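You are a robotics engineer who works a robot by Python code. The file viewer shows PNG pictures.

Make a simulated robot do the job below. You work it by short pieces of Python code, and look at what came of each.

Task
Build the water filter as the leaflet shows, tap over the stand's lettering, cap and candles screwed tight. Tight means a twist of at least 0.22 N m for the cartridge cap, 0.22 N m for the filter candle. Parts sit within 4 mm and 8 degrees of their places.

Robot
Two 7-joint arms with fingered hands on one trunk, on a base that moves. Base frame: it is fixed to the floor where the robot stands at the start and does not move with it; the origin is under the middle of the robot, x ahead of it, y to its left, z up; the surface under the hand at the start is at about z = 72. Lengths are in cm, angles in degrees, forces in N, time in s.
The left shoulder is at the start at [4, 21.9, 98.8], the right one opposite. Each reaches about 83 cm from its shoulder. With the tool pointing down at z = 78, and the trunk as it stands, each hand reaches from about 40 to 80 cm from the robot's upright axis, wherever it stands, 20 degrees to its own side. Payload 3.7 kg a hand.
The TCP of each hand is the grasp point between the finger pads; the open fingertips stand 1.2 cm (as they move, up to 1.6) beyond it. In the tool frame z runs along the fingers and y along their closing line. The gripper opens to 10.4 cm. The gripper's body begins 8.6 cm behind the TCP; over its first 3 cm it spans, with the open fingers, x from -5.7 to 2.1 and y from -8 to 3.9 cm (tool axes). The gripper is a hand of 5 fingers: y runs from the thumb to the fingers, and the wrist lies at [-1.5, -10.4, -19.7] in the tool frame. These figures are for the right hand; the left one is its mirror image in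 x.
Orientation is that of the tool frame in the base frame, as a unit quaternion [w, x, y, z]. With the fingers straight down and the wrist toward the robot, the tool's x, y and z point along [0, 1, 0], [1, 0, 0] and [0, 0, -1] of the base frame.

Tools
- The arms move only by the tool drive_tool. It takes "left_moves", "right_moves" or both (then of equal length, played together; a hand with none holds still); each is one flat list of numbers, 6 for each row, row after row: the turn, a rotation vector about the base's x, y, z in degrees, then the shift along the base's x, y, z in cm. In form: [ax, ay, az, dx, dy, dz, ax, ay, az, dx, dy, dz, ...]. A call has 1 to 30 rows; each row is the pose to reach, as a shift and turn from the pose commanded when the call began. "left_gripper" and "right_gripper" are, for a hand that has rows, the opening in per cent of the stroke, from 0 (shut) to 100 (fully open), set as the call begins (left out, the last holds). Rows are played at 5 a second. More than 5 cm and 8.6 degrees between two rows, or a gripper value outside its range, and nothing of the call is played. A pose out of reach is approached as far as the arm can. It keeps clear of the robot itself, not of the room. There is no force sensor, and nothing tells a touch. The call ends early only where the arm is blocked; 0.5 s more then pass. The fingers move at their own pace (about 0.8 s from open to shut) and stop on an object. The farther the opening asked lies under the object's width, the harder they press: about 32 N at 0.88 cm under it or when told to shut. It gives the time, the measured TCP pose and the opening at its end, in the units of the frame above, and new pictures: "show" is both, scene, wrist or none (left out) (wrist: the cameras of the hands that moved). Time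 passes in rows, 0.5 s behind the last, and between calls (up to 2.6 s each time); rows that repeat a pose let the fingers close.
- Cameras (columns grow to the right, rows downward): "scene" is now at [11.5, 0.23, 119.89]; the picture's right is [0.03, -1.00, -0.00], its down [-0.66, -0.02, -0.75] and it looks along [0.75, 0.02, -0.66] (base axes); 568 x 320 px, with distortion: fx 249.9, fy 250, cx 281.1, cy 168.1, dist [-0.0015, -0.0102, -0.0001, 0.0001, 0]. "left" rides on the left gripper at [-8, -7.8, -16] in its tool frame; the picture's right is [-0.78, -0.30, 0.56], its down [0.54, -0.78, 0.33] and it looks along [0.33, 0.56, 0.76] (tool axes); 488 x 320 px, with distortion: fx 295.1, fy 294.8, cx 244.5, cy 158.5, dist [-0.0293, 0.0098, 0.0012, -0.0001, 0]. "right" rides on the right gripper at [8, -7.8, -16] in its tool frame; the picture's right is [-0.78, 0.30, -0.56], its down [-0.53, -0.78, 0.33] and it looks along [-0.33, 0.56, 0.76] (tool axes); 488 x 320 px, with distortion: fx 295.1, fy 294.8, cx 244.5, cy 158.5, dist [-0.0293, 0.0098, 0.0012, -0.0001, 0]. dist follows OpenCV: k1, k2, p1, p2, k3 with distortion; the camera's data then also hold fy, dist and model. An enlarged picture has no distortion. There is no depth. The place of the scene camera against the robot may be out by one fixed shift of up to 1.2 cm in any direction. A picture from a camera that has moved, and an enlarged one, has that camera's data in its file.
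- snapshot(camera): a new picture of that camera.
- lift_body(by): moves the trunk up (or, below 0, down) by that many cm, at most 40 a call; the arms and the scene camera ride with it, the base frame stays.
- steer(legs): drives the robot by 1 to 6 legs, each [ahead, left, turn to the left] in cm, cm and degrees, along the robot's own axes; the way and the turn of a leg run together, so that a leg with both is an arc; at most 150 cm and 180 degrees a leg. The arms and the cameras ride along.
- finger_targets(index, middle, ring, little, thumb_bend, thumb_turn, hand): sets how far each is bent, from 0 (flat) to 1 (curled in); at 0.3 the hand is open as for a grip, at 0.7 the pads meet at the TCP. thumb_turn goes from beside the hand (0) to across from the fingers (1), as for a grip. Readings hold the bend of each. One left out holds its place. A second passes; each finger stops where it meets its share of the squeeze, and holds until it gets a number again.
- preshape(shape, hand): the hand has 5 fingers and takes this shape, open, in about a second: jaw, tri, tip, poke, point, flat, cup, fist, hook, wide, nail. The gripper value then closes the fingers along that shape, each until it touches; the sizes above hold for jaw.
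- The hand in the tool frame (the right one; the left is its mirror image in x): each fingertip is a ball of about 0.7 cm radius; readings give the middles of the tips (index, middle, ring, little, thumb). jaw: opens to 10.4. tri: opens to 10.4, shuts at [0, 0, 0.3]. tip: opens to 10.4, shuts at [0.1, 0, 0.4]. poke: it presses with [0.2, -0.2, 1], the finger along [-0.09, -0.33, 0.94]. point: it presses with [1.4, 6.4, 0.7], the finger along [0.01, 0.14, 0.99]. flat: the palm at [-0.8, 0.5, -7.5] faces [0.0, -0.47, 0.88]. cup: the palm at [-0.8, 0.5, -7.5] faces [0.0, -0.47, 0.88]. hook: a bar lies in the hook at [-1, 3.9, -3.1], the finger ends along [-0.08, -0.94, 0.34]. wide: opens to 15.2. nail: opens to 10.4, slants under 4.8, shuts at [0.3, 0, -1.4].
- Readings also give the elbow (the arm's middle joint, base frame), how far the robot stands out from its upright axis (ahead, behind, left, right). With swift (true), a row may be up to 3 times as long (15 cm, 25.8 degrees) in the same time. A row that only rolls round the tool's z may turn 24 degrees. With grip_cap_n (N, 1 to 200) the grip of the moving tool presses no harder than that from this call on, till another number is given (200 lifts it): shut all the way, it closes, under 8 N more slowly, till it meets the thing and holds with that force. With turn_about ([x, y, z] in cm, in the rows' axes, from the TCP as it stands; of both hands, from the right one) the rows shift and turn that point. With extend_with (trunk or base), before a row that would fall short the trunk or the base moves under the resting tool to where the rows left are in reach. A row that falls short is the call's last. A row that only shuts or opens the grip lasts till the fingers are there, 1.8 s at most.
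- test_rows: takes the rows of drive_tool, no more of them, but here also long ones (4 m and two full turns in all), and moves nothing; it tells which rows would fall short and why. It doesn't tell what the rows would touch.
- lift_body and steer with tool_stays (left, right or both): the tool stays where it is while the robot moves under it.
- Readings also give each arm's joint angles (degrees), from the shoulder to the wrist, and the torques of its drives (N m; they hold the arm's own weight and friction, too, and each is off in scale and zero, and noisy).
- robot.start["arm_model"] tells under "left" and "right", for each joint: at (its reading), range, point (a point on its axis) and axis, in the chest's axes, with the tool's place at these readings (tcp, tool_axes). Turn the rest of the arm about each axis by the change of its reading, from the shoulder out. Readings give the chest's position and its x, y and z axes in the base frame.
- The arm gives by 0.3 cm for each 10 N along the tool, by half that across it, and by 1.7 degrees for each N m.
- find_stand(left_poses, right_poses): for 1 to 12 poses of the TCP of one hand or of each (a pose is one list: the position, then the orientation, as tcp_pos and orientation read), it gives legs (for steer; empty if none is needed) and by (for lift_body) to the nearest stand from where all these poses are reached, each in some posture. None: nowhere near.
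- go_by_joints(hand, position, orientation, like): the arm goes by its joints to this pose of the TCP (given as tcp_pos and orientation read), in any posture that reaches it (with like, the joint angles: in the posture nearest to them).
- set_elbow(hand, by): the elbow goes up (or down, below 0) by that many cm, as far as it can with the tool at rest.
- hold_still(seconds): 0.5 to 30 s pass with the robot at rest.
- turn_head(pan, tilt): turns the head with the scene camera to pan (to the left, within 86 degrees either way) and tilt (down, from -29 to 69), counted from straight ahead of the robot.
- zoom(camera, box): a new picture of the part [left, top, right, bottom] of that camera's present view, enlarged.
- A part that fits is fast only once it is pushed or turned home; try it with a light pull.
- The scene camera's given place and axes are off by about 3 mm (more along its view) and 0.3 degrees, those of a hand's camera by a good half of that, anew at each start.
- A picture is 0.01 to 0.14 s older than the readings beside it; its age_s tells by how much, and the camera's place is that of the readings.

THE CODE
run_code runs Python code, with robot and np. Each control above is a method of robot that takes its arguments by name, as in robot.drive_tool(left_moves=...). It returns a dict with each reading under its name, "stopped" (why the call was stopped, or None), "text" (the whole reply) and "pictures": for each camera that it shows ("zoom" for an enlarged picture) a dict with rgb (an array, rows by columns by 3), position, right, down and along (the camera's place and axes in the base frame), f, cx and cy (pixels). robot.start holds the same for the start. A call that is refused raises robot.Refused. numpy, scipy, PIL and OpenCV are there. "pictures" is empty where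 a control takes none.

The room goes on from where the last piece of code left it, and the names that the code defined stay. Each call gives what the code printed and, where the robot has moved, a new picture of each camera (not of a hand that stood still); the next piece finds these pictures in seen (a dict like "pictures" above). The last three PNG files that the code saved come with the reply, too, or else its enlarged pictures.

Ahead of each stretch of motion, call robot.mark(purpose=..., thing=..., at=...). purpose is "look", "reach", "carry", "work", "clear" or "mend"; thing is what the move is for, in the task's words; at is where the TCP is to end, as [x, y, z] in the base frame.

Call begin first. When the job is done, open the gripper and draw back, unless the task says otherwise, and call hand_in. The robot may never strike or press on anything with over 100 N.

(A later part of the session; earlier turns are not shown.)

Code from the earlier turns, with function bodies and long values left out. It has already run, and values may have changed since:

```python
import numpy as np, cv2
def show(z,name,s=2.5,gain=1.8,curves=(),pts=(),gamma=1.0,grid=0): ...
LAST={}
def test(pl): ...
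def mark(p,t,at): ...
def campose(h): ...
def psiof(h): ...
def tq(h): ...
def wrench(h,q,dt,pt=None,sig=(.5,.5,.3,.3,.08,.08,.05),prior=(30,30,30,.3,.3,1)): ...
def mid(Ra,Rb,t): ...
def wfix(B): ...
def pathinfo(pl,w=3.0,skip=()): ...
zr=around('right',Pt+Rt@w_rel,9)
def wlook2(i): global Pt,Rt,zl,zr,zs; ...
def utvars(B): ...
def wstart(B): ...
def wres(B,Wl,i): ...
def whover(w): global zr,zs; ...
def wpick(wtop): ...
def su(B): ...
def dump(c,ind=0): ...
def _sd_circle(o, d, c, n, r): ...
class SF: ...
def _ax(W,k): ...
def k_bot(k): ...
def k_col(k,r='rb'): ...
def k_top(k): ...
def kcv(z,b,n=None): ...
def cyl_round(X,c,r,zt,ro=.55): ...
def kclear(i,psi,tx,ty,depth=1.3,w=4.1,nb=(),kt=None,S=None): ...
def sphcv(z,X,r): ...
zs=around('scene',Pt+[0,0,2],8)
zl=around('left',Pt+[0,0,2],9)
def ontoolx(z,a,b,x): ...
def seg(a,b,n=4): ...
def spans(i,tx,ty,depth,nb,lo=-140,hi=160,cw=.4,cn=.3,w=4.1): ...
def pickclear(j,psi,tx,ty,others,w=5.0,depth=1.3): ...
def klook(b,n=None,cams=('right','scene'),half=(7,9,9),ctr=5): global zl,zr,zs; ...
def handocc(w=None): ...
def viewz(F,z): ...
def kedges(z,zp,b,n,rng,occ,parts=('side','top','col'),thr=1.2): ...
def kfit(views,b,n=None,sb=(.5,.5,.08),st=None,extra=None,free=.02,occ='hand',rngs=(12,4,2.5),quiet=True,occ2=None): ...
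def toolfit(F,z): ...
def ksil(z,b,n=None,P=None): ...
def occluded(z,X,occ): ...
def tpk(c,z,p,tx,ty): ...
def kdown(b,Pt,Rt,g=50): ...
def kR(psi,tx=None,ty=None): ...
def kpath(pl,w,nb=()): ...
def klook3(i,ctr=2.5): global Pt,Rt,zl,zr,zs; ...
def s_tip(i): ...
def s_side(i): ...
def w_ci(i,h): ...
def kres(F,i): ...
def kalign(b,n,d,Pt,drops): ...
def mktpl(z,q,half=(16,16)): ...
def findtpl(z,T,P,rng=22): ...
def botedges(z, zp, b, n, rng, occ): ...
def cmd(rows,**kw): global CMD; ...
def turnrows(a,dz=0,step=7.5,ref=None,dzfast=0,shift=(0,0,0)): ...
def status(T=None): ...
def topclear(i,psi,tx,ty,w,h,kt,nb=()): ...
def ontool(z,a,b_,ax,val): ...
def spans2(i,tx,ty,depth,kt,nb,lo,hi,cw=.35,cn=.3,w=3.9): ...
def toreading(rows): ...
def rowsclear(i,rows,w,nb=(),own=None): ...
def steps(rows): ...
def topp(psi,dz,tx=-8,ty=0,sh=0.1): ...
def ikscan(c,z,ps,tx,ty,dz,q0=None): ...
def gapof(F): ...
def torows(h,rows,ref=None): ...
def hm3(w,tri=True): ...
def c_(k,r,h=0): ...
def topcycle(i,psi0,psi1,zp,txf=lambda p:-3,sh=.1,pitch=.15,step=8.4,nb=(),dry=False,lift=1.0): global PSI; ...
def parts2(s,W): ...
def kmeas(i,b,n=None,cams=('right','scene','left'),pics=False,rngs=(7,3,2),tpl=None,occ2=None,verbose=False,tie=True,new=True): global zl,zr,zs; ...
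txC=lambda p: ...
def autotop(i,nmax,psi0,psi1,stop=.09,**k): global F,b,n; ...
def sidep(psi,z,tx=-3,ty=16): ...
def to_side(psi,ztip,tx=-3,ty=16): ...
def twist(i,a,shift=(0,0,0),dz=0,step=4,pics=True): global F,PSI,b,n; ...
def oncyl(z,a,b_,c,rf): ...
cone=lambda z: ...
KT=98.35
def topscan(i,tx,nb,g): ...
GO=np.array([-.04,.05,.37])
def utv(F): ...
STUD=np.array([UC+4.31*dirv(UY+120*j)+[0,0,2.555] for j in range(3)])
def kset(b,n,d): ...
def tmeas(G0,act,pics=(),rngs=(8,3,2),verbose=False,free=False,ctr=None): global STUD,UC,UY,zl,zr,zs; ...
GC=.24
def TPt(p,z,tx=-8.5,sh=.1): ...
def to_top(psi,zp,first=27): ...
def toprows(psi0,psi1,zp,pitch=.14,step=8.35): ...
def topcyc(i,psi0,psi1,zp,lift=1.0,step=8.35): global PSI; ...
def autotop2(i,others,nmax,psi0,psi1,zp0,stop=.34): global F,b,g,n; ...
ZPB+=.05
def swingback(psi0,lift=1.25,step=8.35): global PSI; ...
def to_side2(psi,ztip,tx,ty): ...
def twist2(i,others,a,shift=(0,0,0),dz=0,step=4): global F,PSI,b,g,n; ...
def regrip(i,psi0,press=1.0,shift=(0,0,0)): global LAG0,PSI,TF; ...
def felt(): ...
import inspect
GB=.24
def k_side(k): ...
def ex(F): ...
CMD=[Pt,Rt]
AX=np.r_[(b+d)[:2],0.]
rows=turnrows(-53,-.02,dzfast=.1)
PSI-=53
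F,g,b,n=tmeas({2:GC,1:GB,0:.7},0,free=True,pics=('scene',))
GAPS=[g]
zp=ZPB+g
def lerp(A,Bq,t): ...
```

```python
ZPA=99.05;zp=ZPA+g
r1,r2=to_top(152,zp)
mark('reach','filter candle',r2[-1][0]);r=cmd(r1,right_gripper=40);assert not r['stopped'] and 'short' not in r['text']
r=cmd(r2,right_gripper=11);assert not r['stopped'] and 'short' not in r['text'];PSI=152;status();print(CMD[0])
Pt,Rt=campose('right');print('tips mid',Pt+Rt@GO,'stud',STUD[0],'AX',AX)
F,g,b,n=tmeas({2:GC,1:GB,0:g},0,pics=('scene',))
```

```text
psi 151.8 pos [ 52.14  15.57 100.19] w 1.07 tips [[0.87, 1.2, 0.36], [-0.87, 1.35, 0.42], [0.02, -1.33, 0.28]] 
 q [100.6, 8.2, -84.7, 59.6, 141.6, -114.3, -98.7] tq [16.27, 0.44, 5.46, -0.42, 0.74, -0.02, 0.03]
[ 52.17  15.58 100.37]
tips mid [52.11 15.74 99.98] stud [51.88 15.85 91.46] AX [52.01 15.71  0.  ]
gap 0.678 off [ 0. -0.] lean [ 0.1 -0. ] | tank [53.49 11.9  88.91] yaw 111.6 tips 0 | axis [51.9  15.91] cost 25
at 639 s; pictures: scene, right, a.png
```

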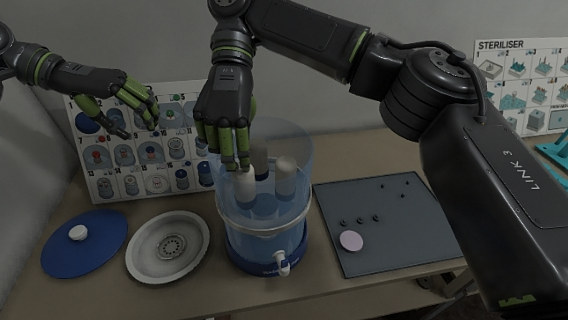

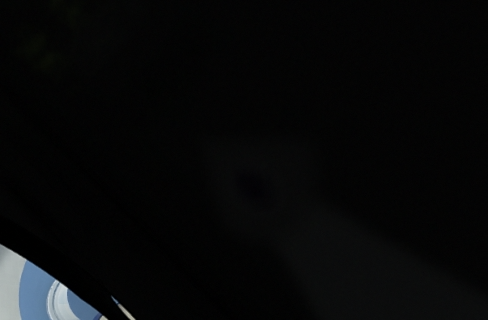

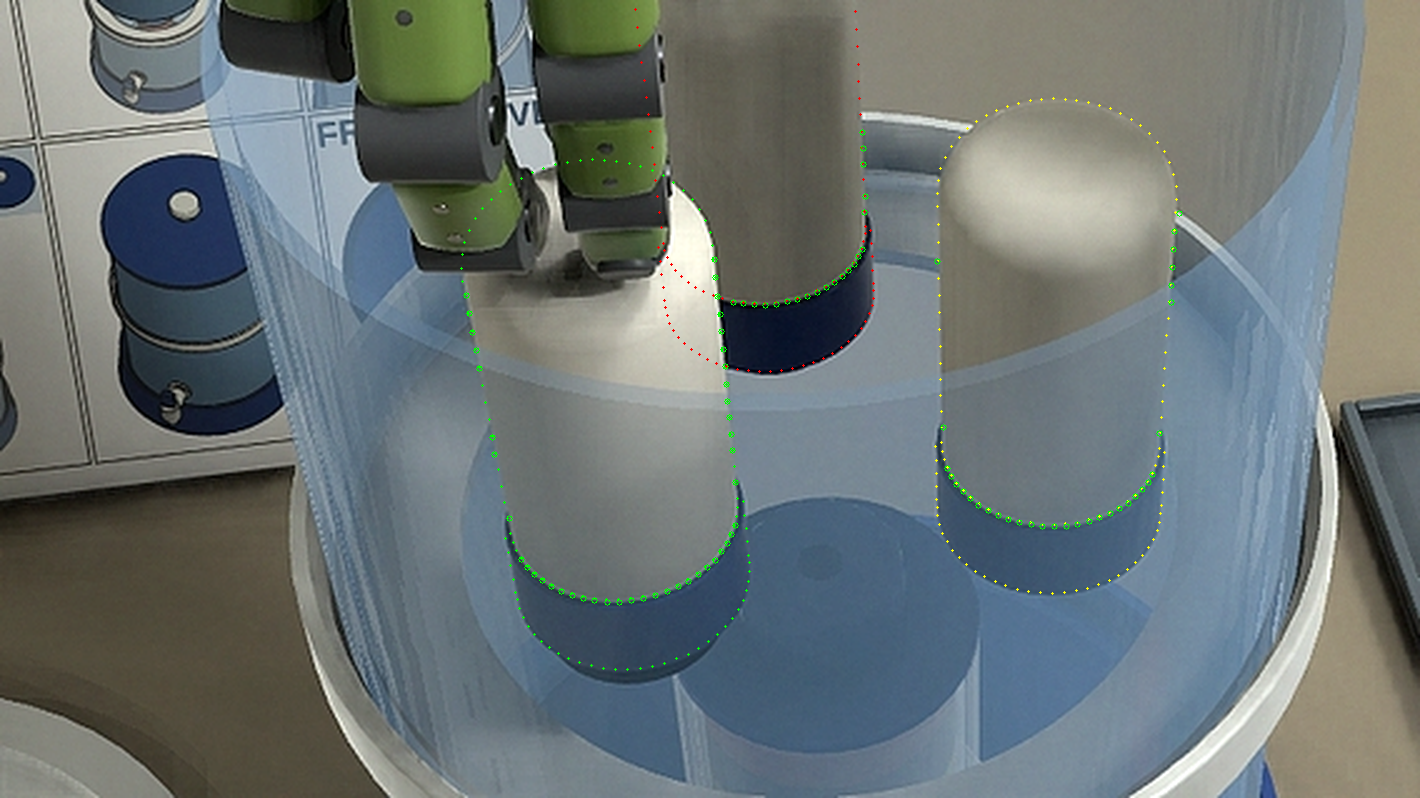

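```python
AX=np.array([51.95,15.8,0]);TF=np.array(tq('right'))
fw=toprows(152,-70,ZPA+g);print(len(fw),steps([tuple(CMD)]+fw))
mark('work','filter candle',fw[-1][0]);r=cmd(fw);assert not r['stopped'] and 'short' not in r['text'];PSI=-70;status();print(CMD[0])
F,g,b,n=tmeas({2:GC,1:GB,0:g-.07},0,pics=('scene',));GAPS.append(g)
```

```text
30 (np.float64(0.4), np.float64(8.2))
 psi -69.8 pos [51.95 16.07 99.83] w 1.0 tips [[0.87, 1.2, 0.36], [-0.87, 1.35, 0.42], [0.13, -1.41, 0.35]] 
 q [132.5, -3.6, -109.9, 97.1, 104.4, -104.3, 142.1] tq [8.36, 2.52, 2.44, -2.36, 0.18, 0.05, -0.08]
[51.92 16.   99.64]
gap 0.574 off [ 0.01 -0.  ] lean [-0.2  0.1] | tank [53.56 11.9  88.92] yaw 110.7 tips 0 | axis [52.03 15.93] cost 22
at 645 s; pictures: scene, right, a.png
```

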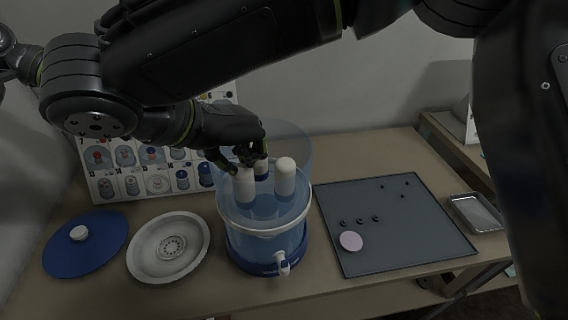

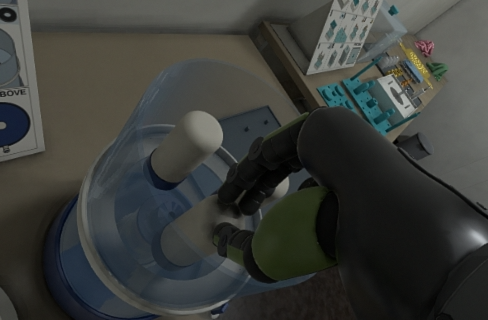

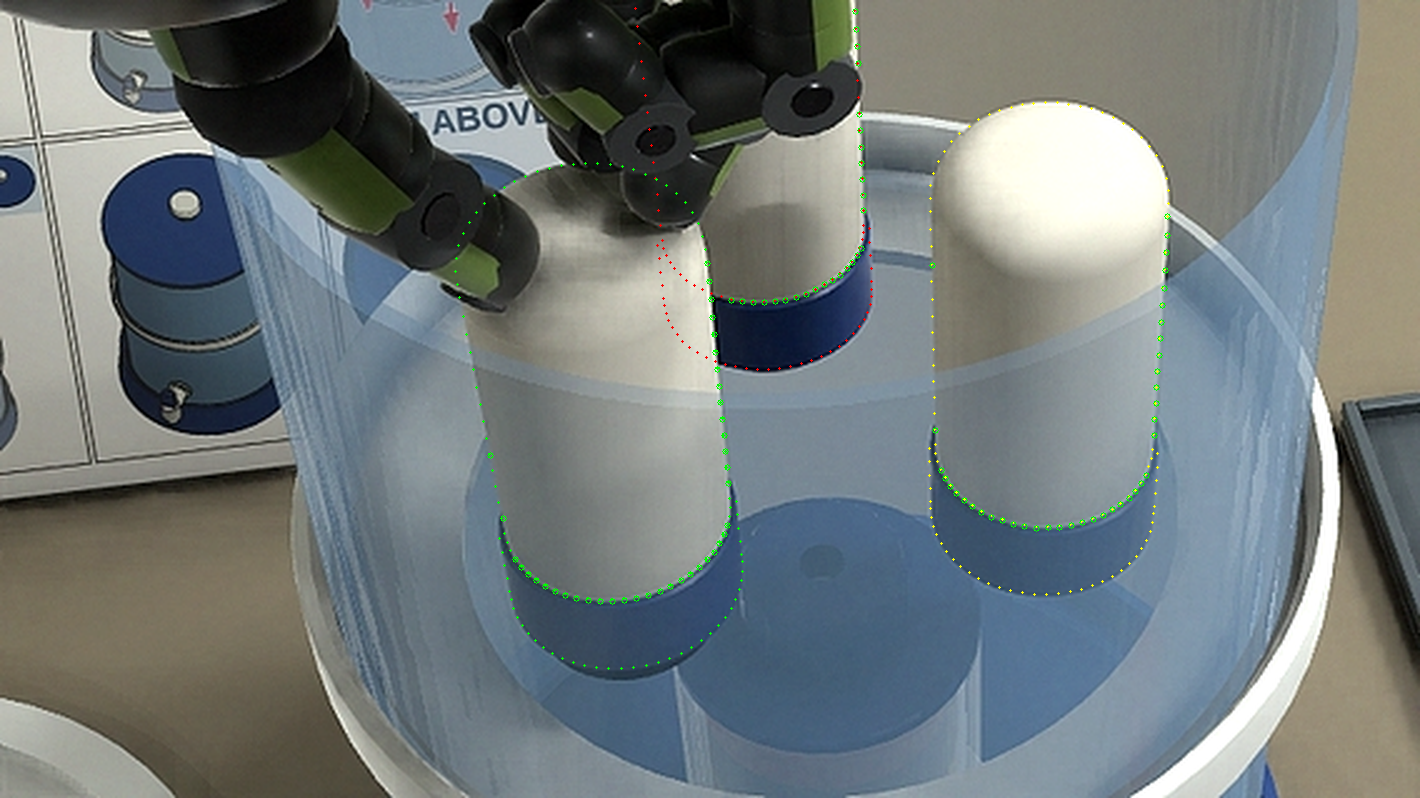

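```python
autotop2(0,{2:GC,1:GB},2,148,-72,ZPA,stop=.3)
```

```text
back: psi 148.2 [ 52.08  15.58 100.13] cmd [ 52.1   15.66 100.27]
 psi -71.9 pos [52.13 15.91 99.91] w 1.13 tips [[0.87, 1.2, 0.36], [-0.9, 1.28, 0.29], [0.0, -1.34, 0.3]] 
 q [128.3, -2.7, -106.4, 96.0, 102.0, -109.3, 144.2] tq [7.87, 1.32, 3.11, -1.65, 0.67, 0.37, -0.14]
gap 0.525 off [ 0.01 -0.01] lean [-0.3  0.1] | tank [53.64 11.68 88.92] yaw 109.9 tips 0 | axis [52.17 15.73] cost 23
 back: psi 148.3 [ 52.2   15.67 100.12] cmd [ 52.1   15.66 100.22]
 psi -72.1 pos [52.12 16.06 99.73] w 1.02 tips [[0.93, 1.36, 0.42], [-0.97, 1.32, 0.42], [0.0, -1.39, 0.36]] 
 q [128.4, -3.2, -106.6, 95.8, 102.0, -109.5, 144.5] tq [8.27, 1.84, 2.73, -1.03, 1.41, -0.03, -0.22]
gap 0.482 off [ 0. -0.] lean [-0.2  0.1] | tank [53.54 11.48 88.93] yaw 110.8 tips 0 | axis [52.   15.51] cost 19
[0.67 0.57 0.53 0.48]
at 671 s; pictures: scene, a.png
```

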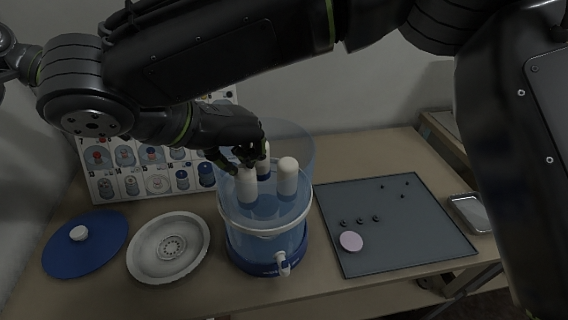

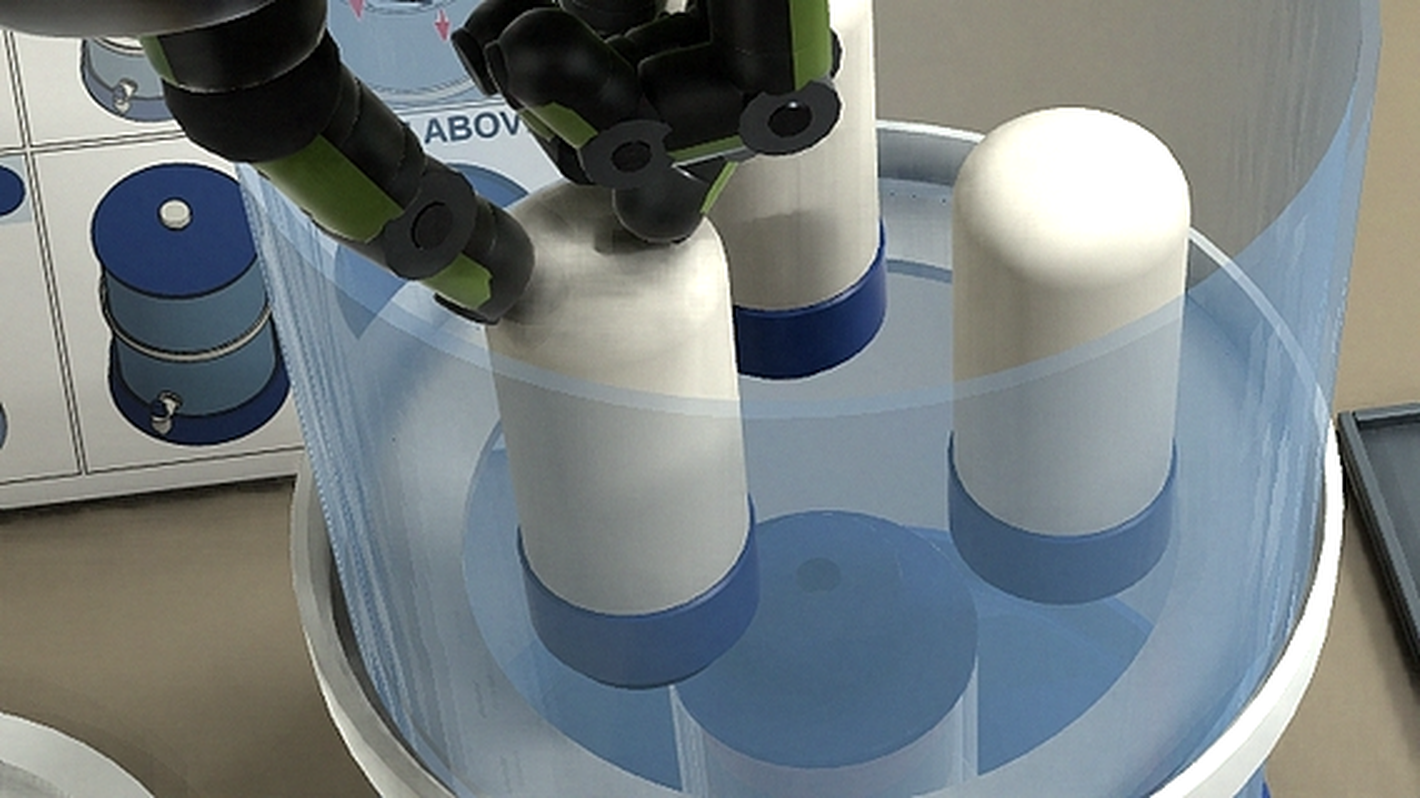

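```python
for _ in range(2):
    AX=np.r_[.3*AX[:2]+.7*STUD[0][:2],0]
    topcyc(0,148,-72,ZPA+g)
    F,g,b,n=tmeas({2:GC,1:GB,0:g-.06},0);GAPS.append(g)
    if g<.3 or GAPS[-2]-g<.02: break
print(np.round(GAPS,3),AX);show(zs,'a.png',gain=2);show(zl,'b.png',gain=2.4)
```

```text
back: psi 148.1 [ 52.15  15.38 100.22] cmd [ 52.14  15.46 100.18]
 psi -71.6 pos [51.82 15.75 99.77] w 1.07 tips [[0.93, 1.36, 0.42], [-0.92, 1.38, 0.53], [0.18, -1.19, 0.34]] 
 q [128.3, -2.6, -106.6, 96.3, 101.9, -109.3, 144.1] tq [8.7, 2.07, 3.02, -1.97, 0.14, 0.18, -0.01]
gap 0.401 off [ 0.01 -0.01] lean [-0.2  0.2] | tank [53.46 11.61 88.94] yaw 111.1 tips 0 | axis [51.9  15.63] cost 23
 back: psi 147.9 [52.05 15.37 99.87] cmd [ 52.08  15.48 100.1 ]
 psi -71.9 pos [51.84 15.79 99.53] w 1.21 tips [[0.93, 1.36, 0.42], [-0.75, 1.1, 0.28], [0.04, -1.3, 0.23]] 
 q [128.1, -2.6, -106.6, 96.4, 102.1, -109.3, 144.6] tq [8.53, 1.57, 2.78, -2.1, 0.23, 0.39, -0.01]
gap 0.306 off [ 0.01 -0.  ] lean [-0.1  0.2] | tank [53.49 11.62 88.93] yaw 111.1 tips 0 | axis [51.94 15.64] cost 21
[0.67 0.57 0.53 0.48 0.4  0.31] [51.93 15.62  0.  ]
at 698 s; pictures: scene, a.png, b.png
```

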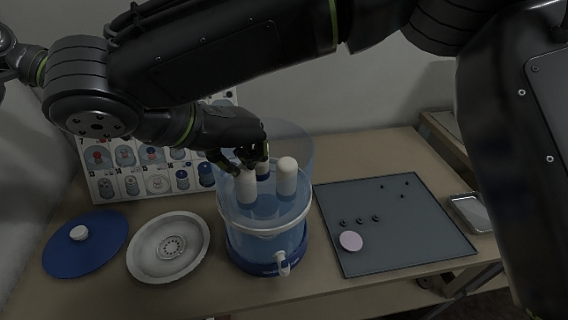

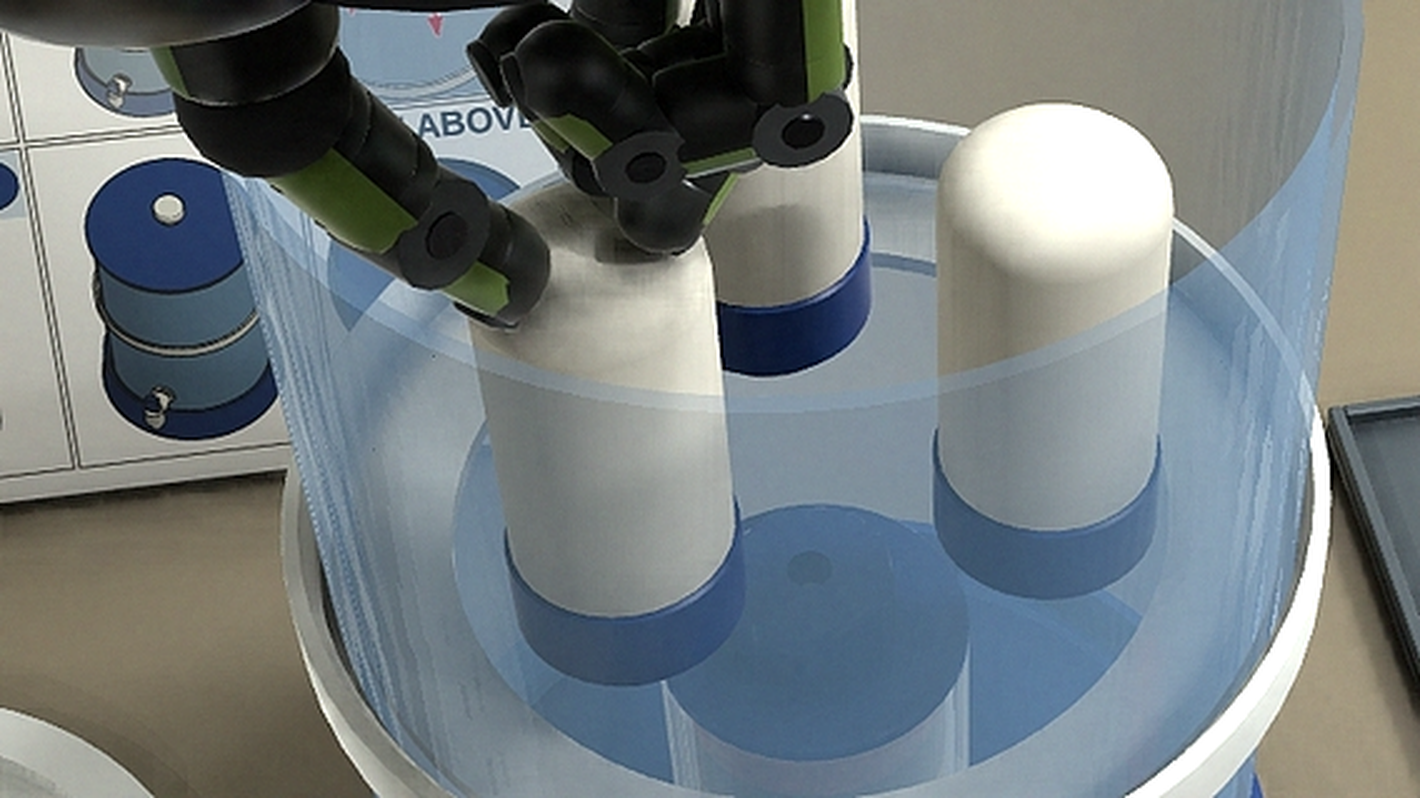

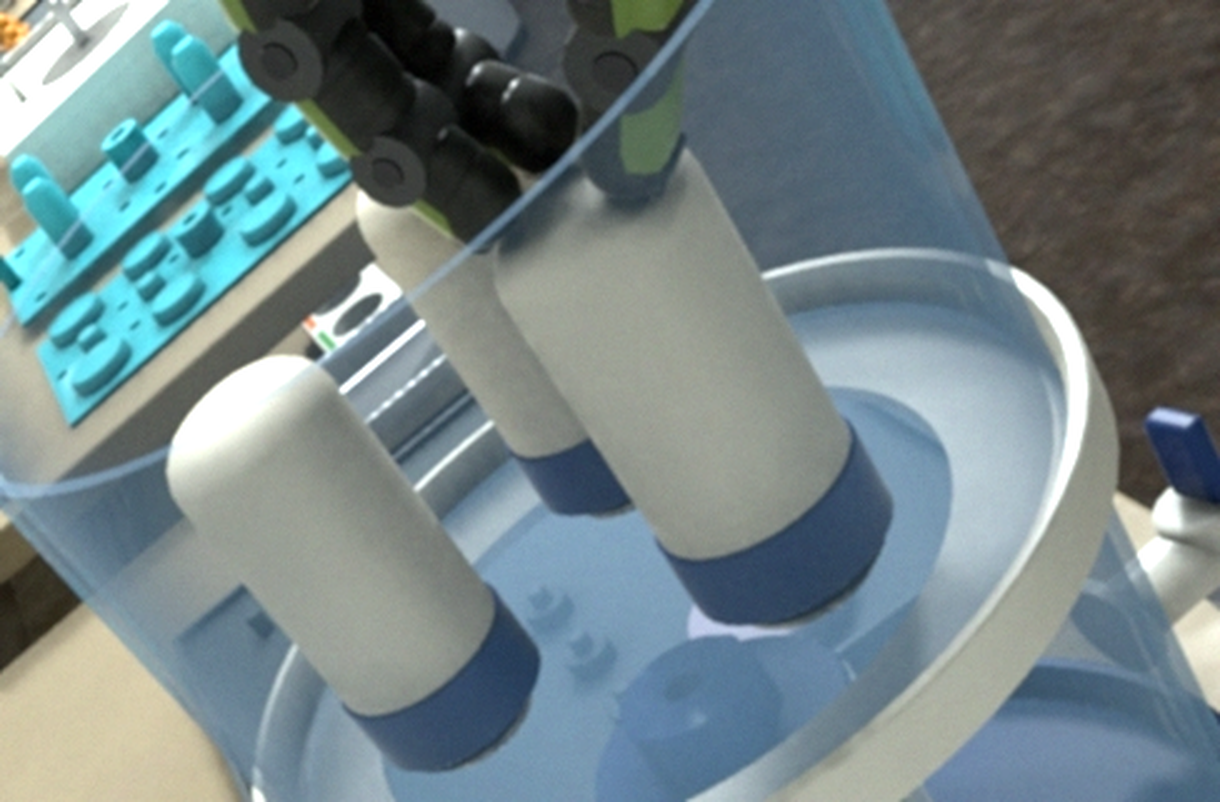

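```python
AX=np.r_[.3*AX[:2]+.7*STUD[0][:2],0]
topcyc(0,148,-72,ZPA+g)
F,g,b,n=tmeas({2:GC,1:GB,0:.25},0,pics=('scene',));GAPS.append(g);print(np.round(GAPS,3))
```

```text
back: psi 148.1 [52.12 15.5  99.71] cmd [ 52.08  15.49 100.01]
 psi -71.8 pos [51.84 15.8  99.46] w 1.02 tips [[0.93, 1.36, 0.42], [-0.94, 1.16, 0.25], [-0.23, -1.12, 0.28]] 
 q [128.4, -2.7, -106.9, 96.5, 102.1, -108.9, 144.3] tq [7.84, 1.79, 2.33, -2.05, 0.08, 0.43, 0.01]
gap 0.247 off [ 0.01 -0.  ] lean [-0.2  0.1] | tank [53.44 11.6  88.93] yaw 111.0 tips 0 | axis [51.89 15.62] cost 21
[0.67 0.57 0.53 0.48 0.4  0.31 0.25]
at 711 s; pictures: scene, a.png
```

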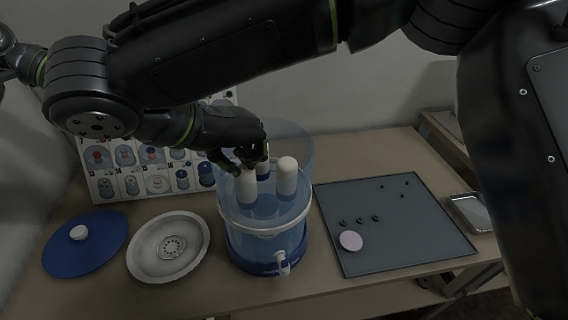

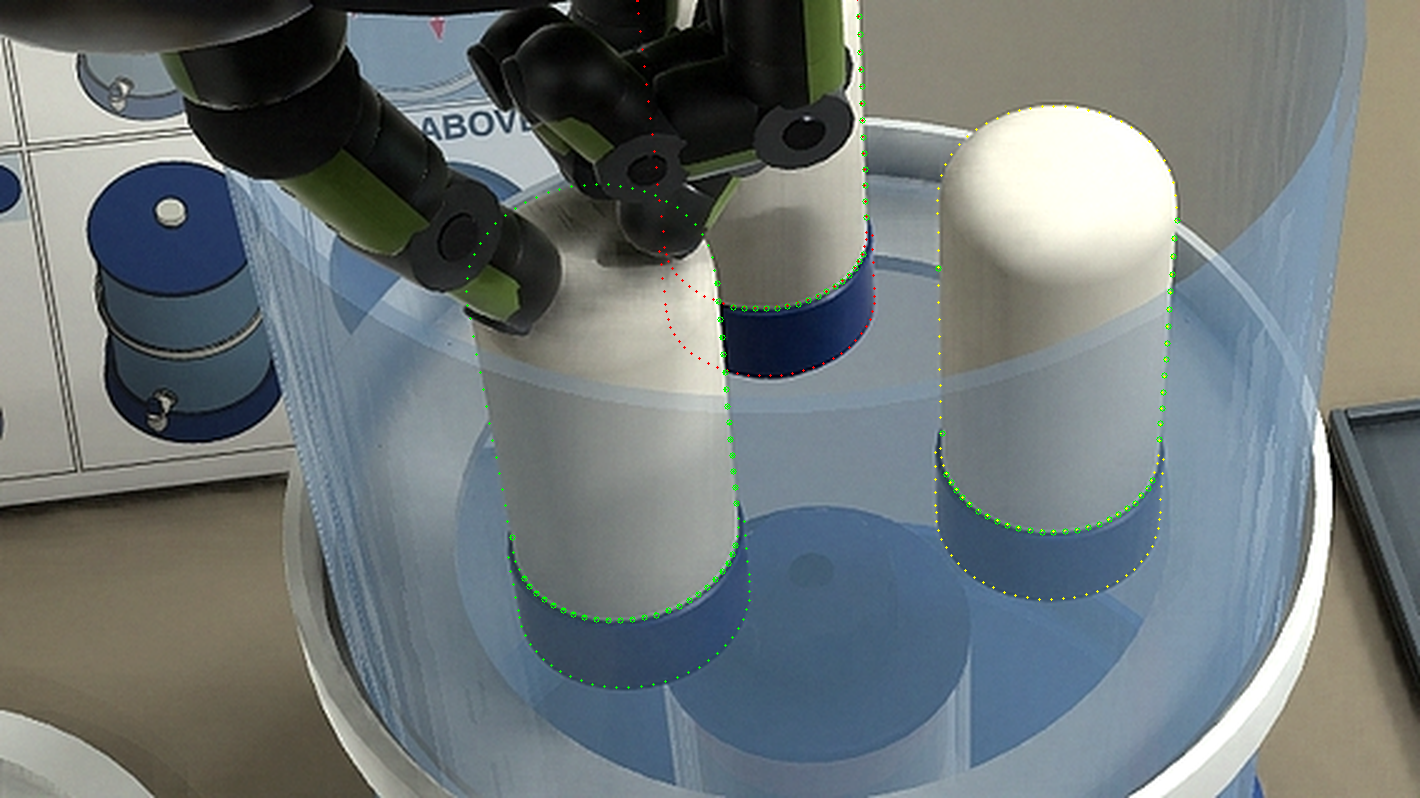

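```python
AX=np.r_[.3*AX[:2]+.7*STUD[0][:2],0]
mark('reach','filter candle',sidep(38,KT-1.3,-1,15)[0])
swingback(10)
rows=to_side2(38,KT-1.3,-1,15);print(rowsclear(0,rows,4.4,[1,2]),rowsclear(0,rows,4.4,[],own=KT),steps([tuple(CMD)]+rows),test({'right':rows})[:24])
assert min(rowsclear(0,rows,4.4,[1,2]))>.3
r=cmd(rows,right_gripper=42);PSI=38;status();TF=np.array(tq('right'))
F,g,b,n=tmeas({2:GC,1:GB,0:.25},0,pics=('scene','right'));Pt,Rt=toolfit(F,zr);print('tips mid',Pt+Rt@np.array([-.04,.08,.37]),'cmd',AX)
```

```text
psi 10.0 pos [ 51.78  15.62 100.27] w 1.16 tips [[0.93, 1.36, 0.42], [-0.91, 1.27, 0.41], [-0.02, -1.37, 0.26]] 
 q [125.7, 31.5, -101.1, 126.7, 73.9, -65.3, 80.0] tq [11.59, -0.45, 5.97, -2.81, -0.55, 0.12, 0.02]
[1.3, 1.7, 1.6, 1.4, 1.2, 1.1, 1.0, 0.7, 0.7, 0.7] [1.2, 1.2, 1.3, 1.3, 1.2, 1.1, 0.5, 0.3, 0.3, 0.3] (np.float64(1.0), np.float64(6.6)) every row is in reach
ri
 psi 37.8 pos [51.91 15.49 97.24] w 4.21 tips [[0.91, 2.93, 0.45], [-0.87, 2.85, 0.33], [0.07, -2.96, 0.32]] 
 q [109.3, 40.2, -95.4, 112.3, 105.2, -50.7, 25.1] tq [13.16, -1.52, 6.85, -2.05, -0.01, 0.9, 0.0]
gap 0.257 off [ 0. -0.] lean [ 0.1 -0.2] | tank [53.44 11.68 88.96] yaw 111.1 tips 0 | axis [51.89 15.7 ] cost 25
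tips mid [51.76 15.73 97.03] cmd [51.91 15.62  0.  ]
at 717 s; pictures: scene, right, a.png, b.png
```

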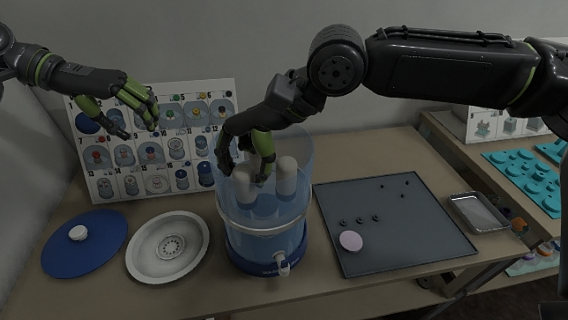

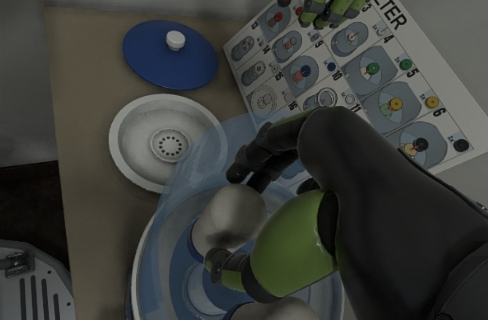

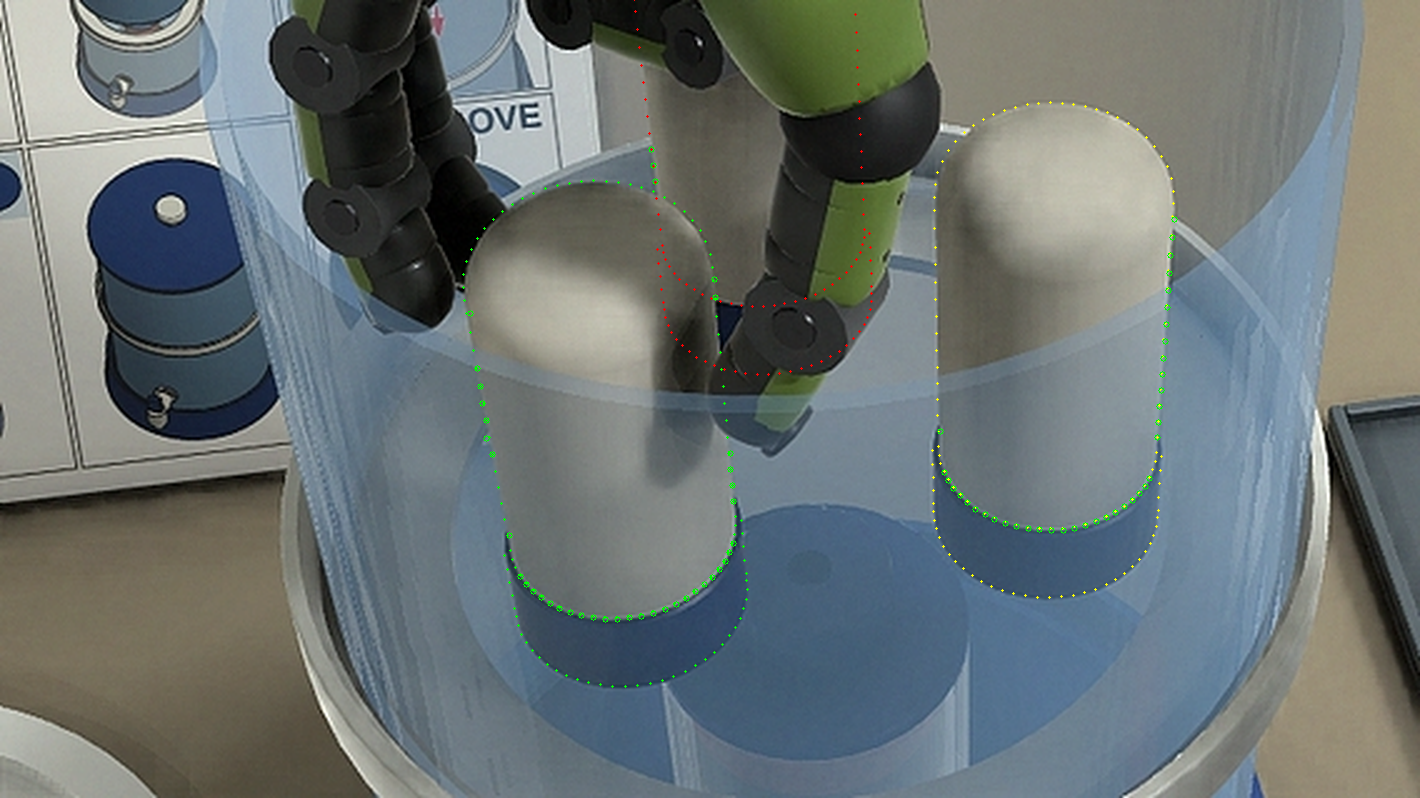

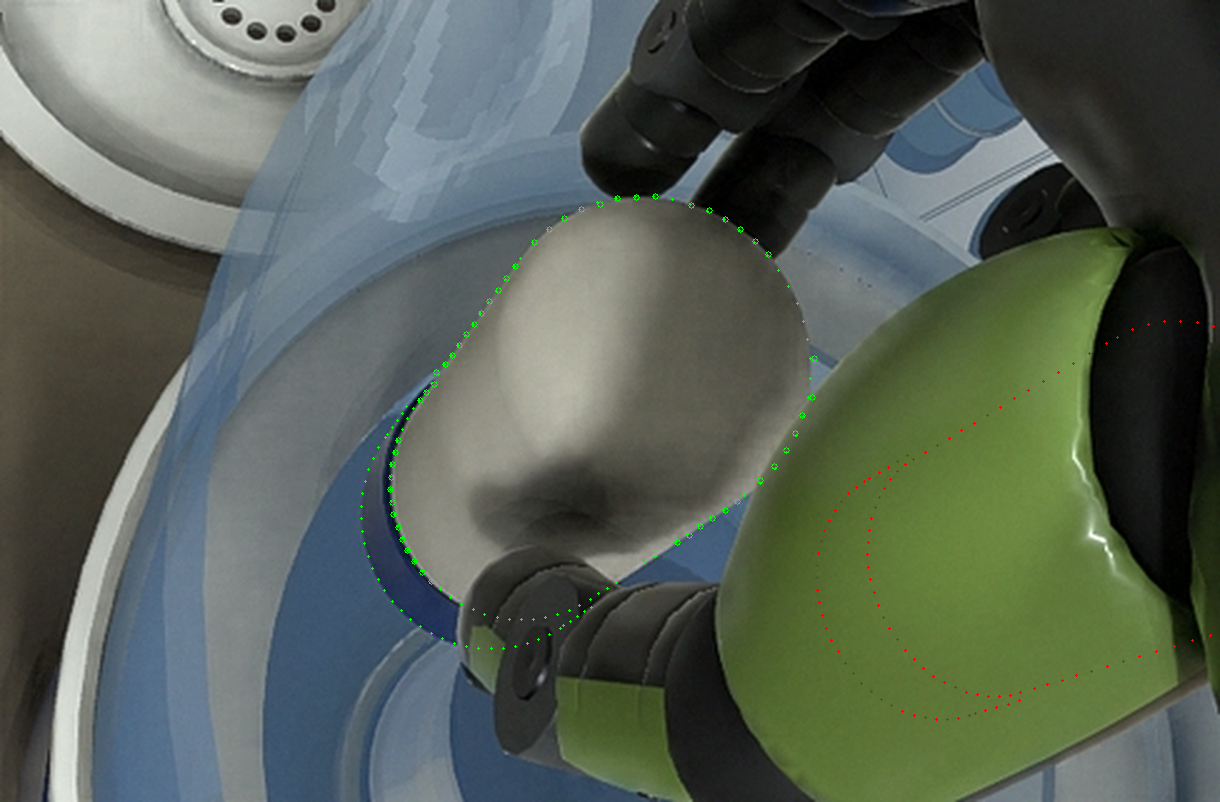

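```python
C0=(CMD[0]+[.1,-.02,0],CMD[1]);AX[:2]+=[.1,-.02]
mark('work','filter candle',C0[0]-[0,0,.45])
r=cmd([C0,C0,(C0[0]-[0,0,.45],C0[1]),(C0[0]-[0,0,.85],C0[1]),(C0[0]-[0,0,1.0],C0[1])],right_gripper=15,grip_cap_n=28);LAG0=psiof('right')-PSI
print('wrench',np.round(wrench('right',LAST['right_joint angles'],np.array(tq('right'))-TF,pt=(0,0,.37))[0],2),LAST['right_fingertips'][4],LAG0)
twist2(0,{2:GC,1:GB},13,step=3.5)
```

```text
wrench [  1.73  -0.84 -14.54   0.27  -0.14   0.03] [0.11, -2.28, 0.25] -0.11627703463111061
 psi 25.3 pos [51.79 15.52 97.  ] w 2.84 tips [[0.88, 2.15, 0.39], [-0.99, 2.16, 0.32], [-0.12, -2.17, 0.22]] 
 q [113.5, 40.2, -100.0, 117.8, 92.8, -48.3, 47.4] tq [7.53, -2.38, 0.72, -1.2, -0.5, -0.84, -0.23]
 psi lag 0.42 wrench [  3.67   0.48 -16.65  -0.01  -0.14  -0.19]
gap 0.258 off [ 0.01 -0.01] lean [0.1 0. ] | tank [53.52 11.66 88.94] yaw 110.9 tips 0 | axis [51.98 15.68] cost 28
at 720 s; pictures: scene, right, a.png
```

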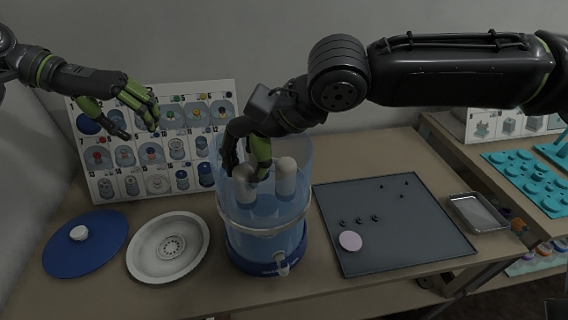

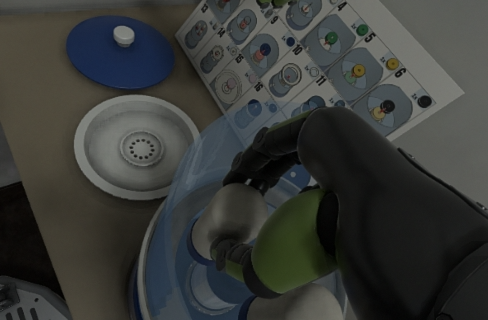

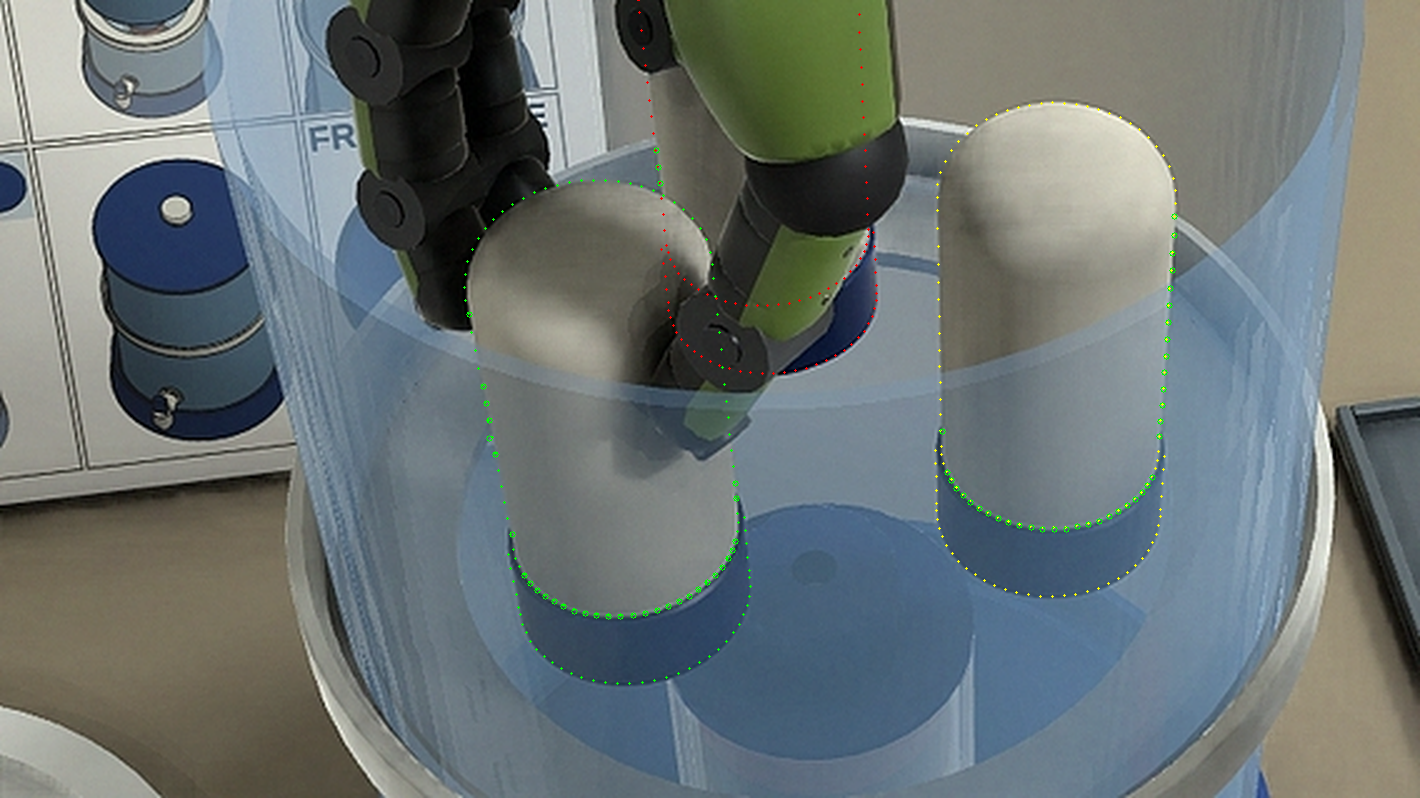

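```python
twist2(0,{2:GC,1:GB},12,step=3.5)
```

```text
psi 13.6 pos [51.85 15.65 96.95] w 2.76 tips [[0.88, 2.15, 0.39], [-0.83, 2.32, 0.25], [-0.18, -2.14, 0.23]] 
 q [117.0, 39.1, -102.6, 122.3, 82.3, -50.8, 68.6] tq [6.94, -2.09, 0.49, -1.63, -0.22, -1.24, -0.24]
 psi lag 0.67 wrench [  4.85  -1.07 -17.25  -0.13  -0.12  -0.29]
gap 0.265 off [ 0.01 -0.  ] lean [ 0.2 -0.1] | tank [53.62 11.69 88.94] yaw 110.8 tips 0 | axis [52.09 15.72] cost 29
at 721 s; pictures: scene, right, a.png
```

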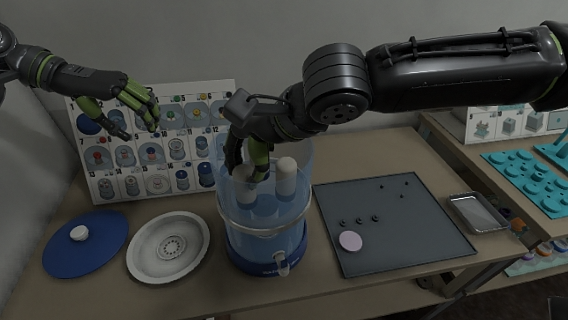

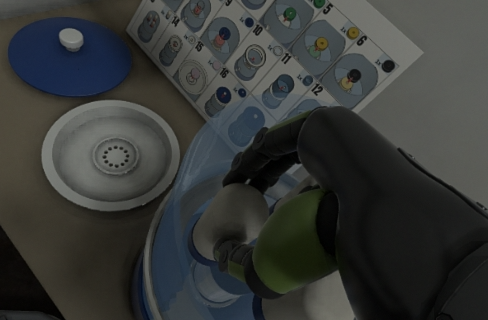

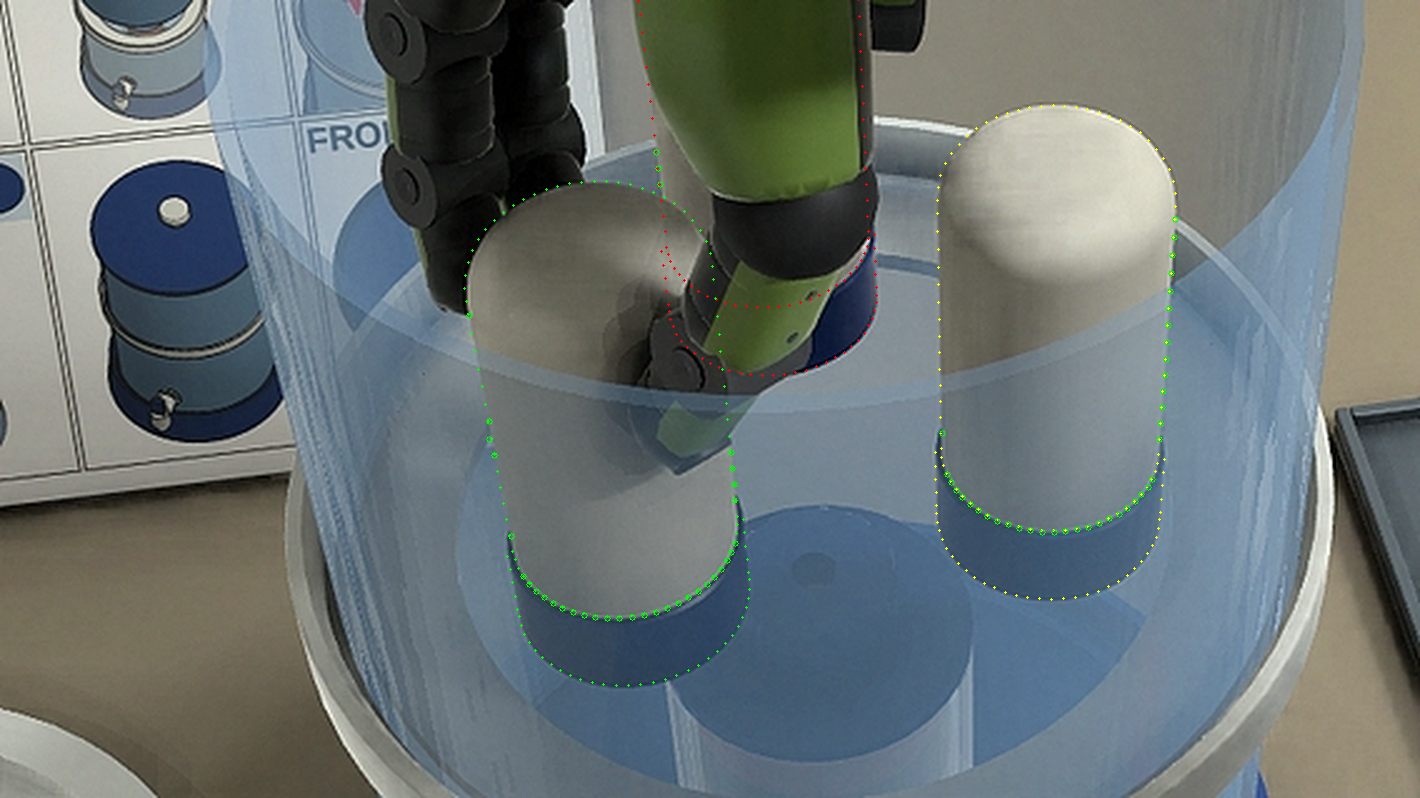

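```python
twist2(0,{2:GC,1:GB},10,step=3)
```

```text
psi 3.9 pos [51.86 15.64 96.93] w 2.79 tips [[0.88, 2.15, 0.39], [-0.87, 2.27, 0.34], [-0.28, -2.25, 0.19]] 
 q [118.4, 37.0, -102.8, 124.8, 76.0, -56.4, 83.9] tq [7.1, -2.04, 0.19, -1.14, 0.1, -1.2, -0.04]
 psi lag 1.07 wrench [  4.18  -0.78 -18.3   -0.18  -0.5   -0.68]
gap 0.258 off [ 0.01 -0.  ] lean [ 0.1 -0. ] | tank [53.57 11.66 88.95] yaw 110.6 tips 0 | axis [52.05 15.7 ] cost 25
at 723 s; pictures: scene, right, a.png
```

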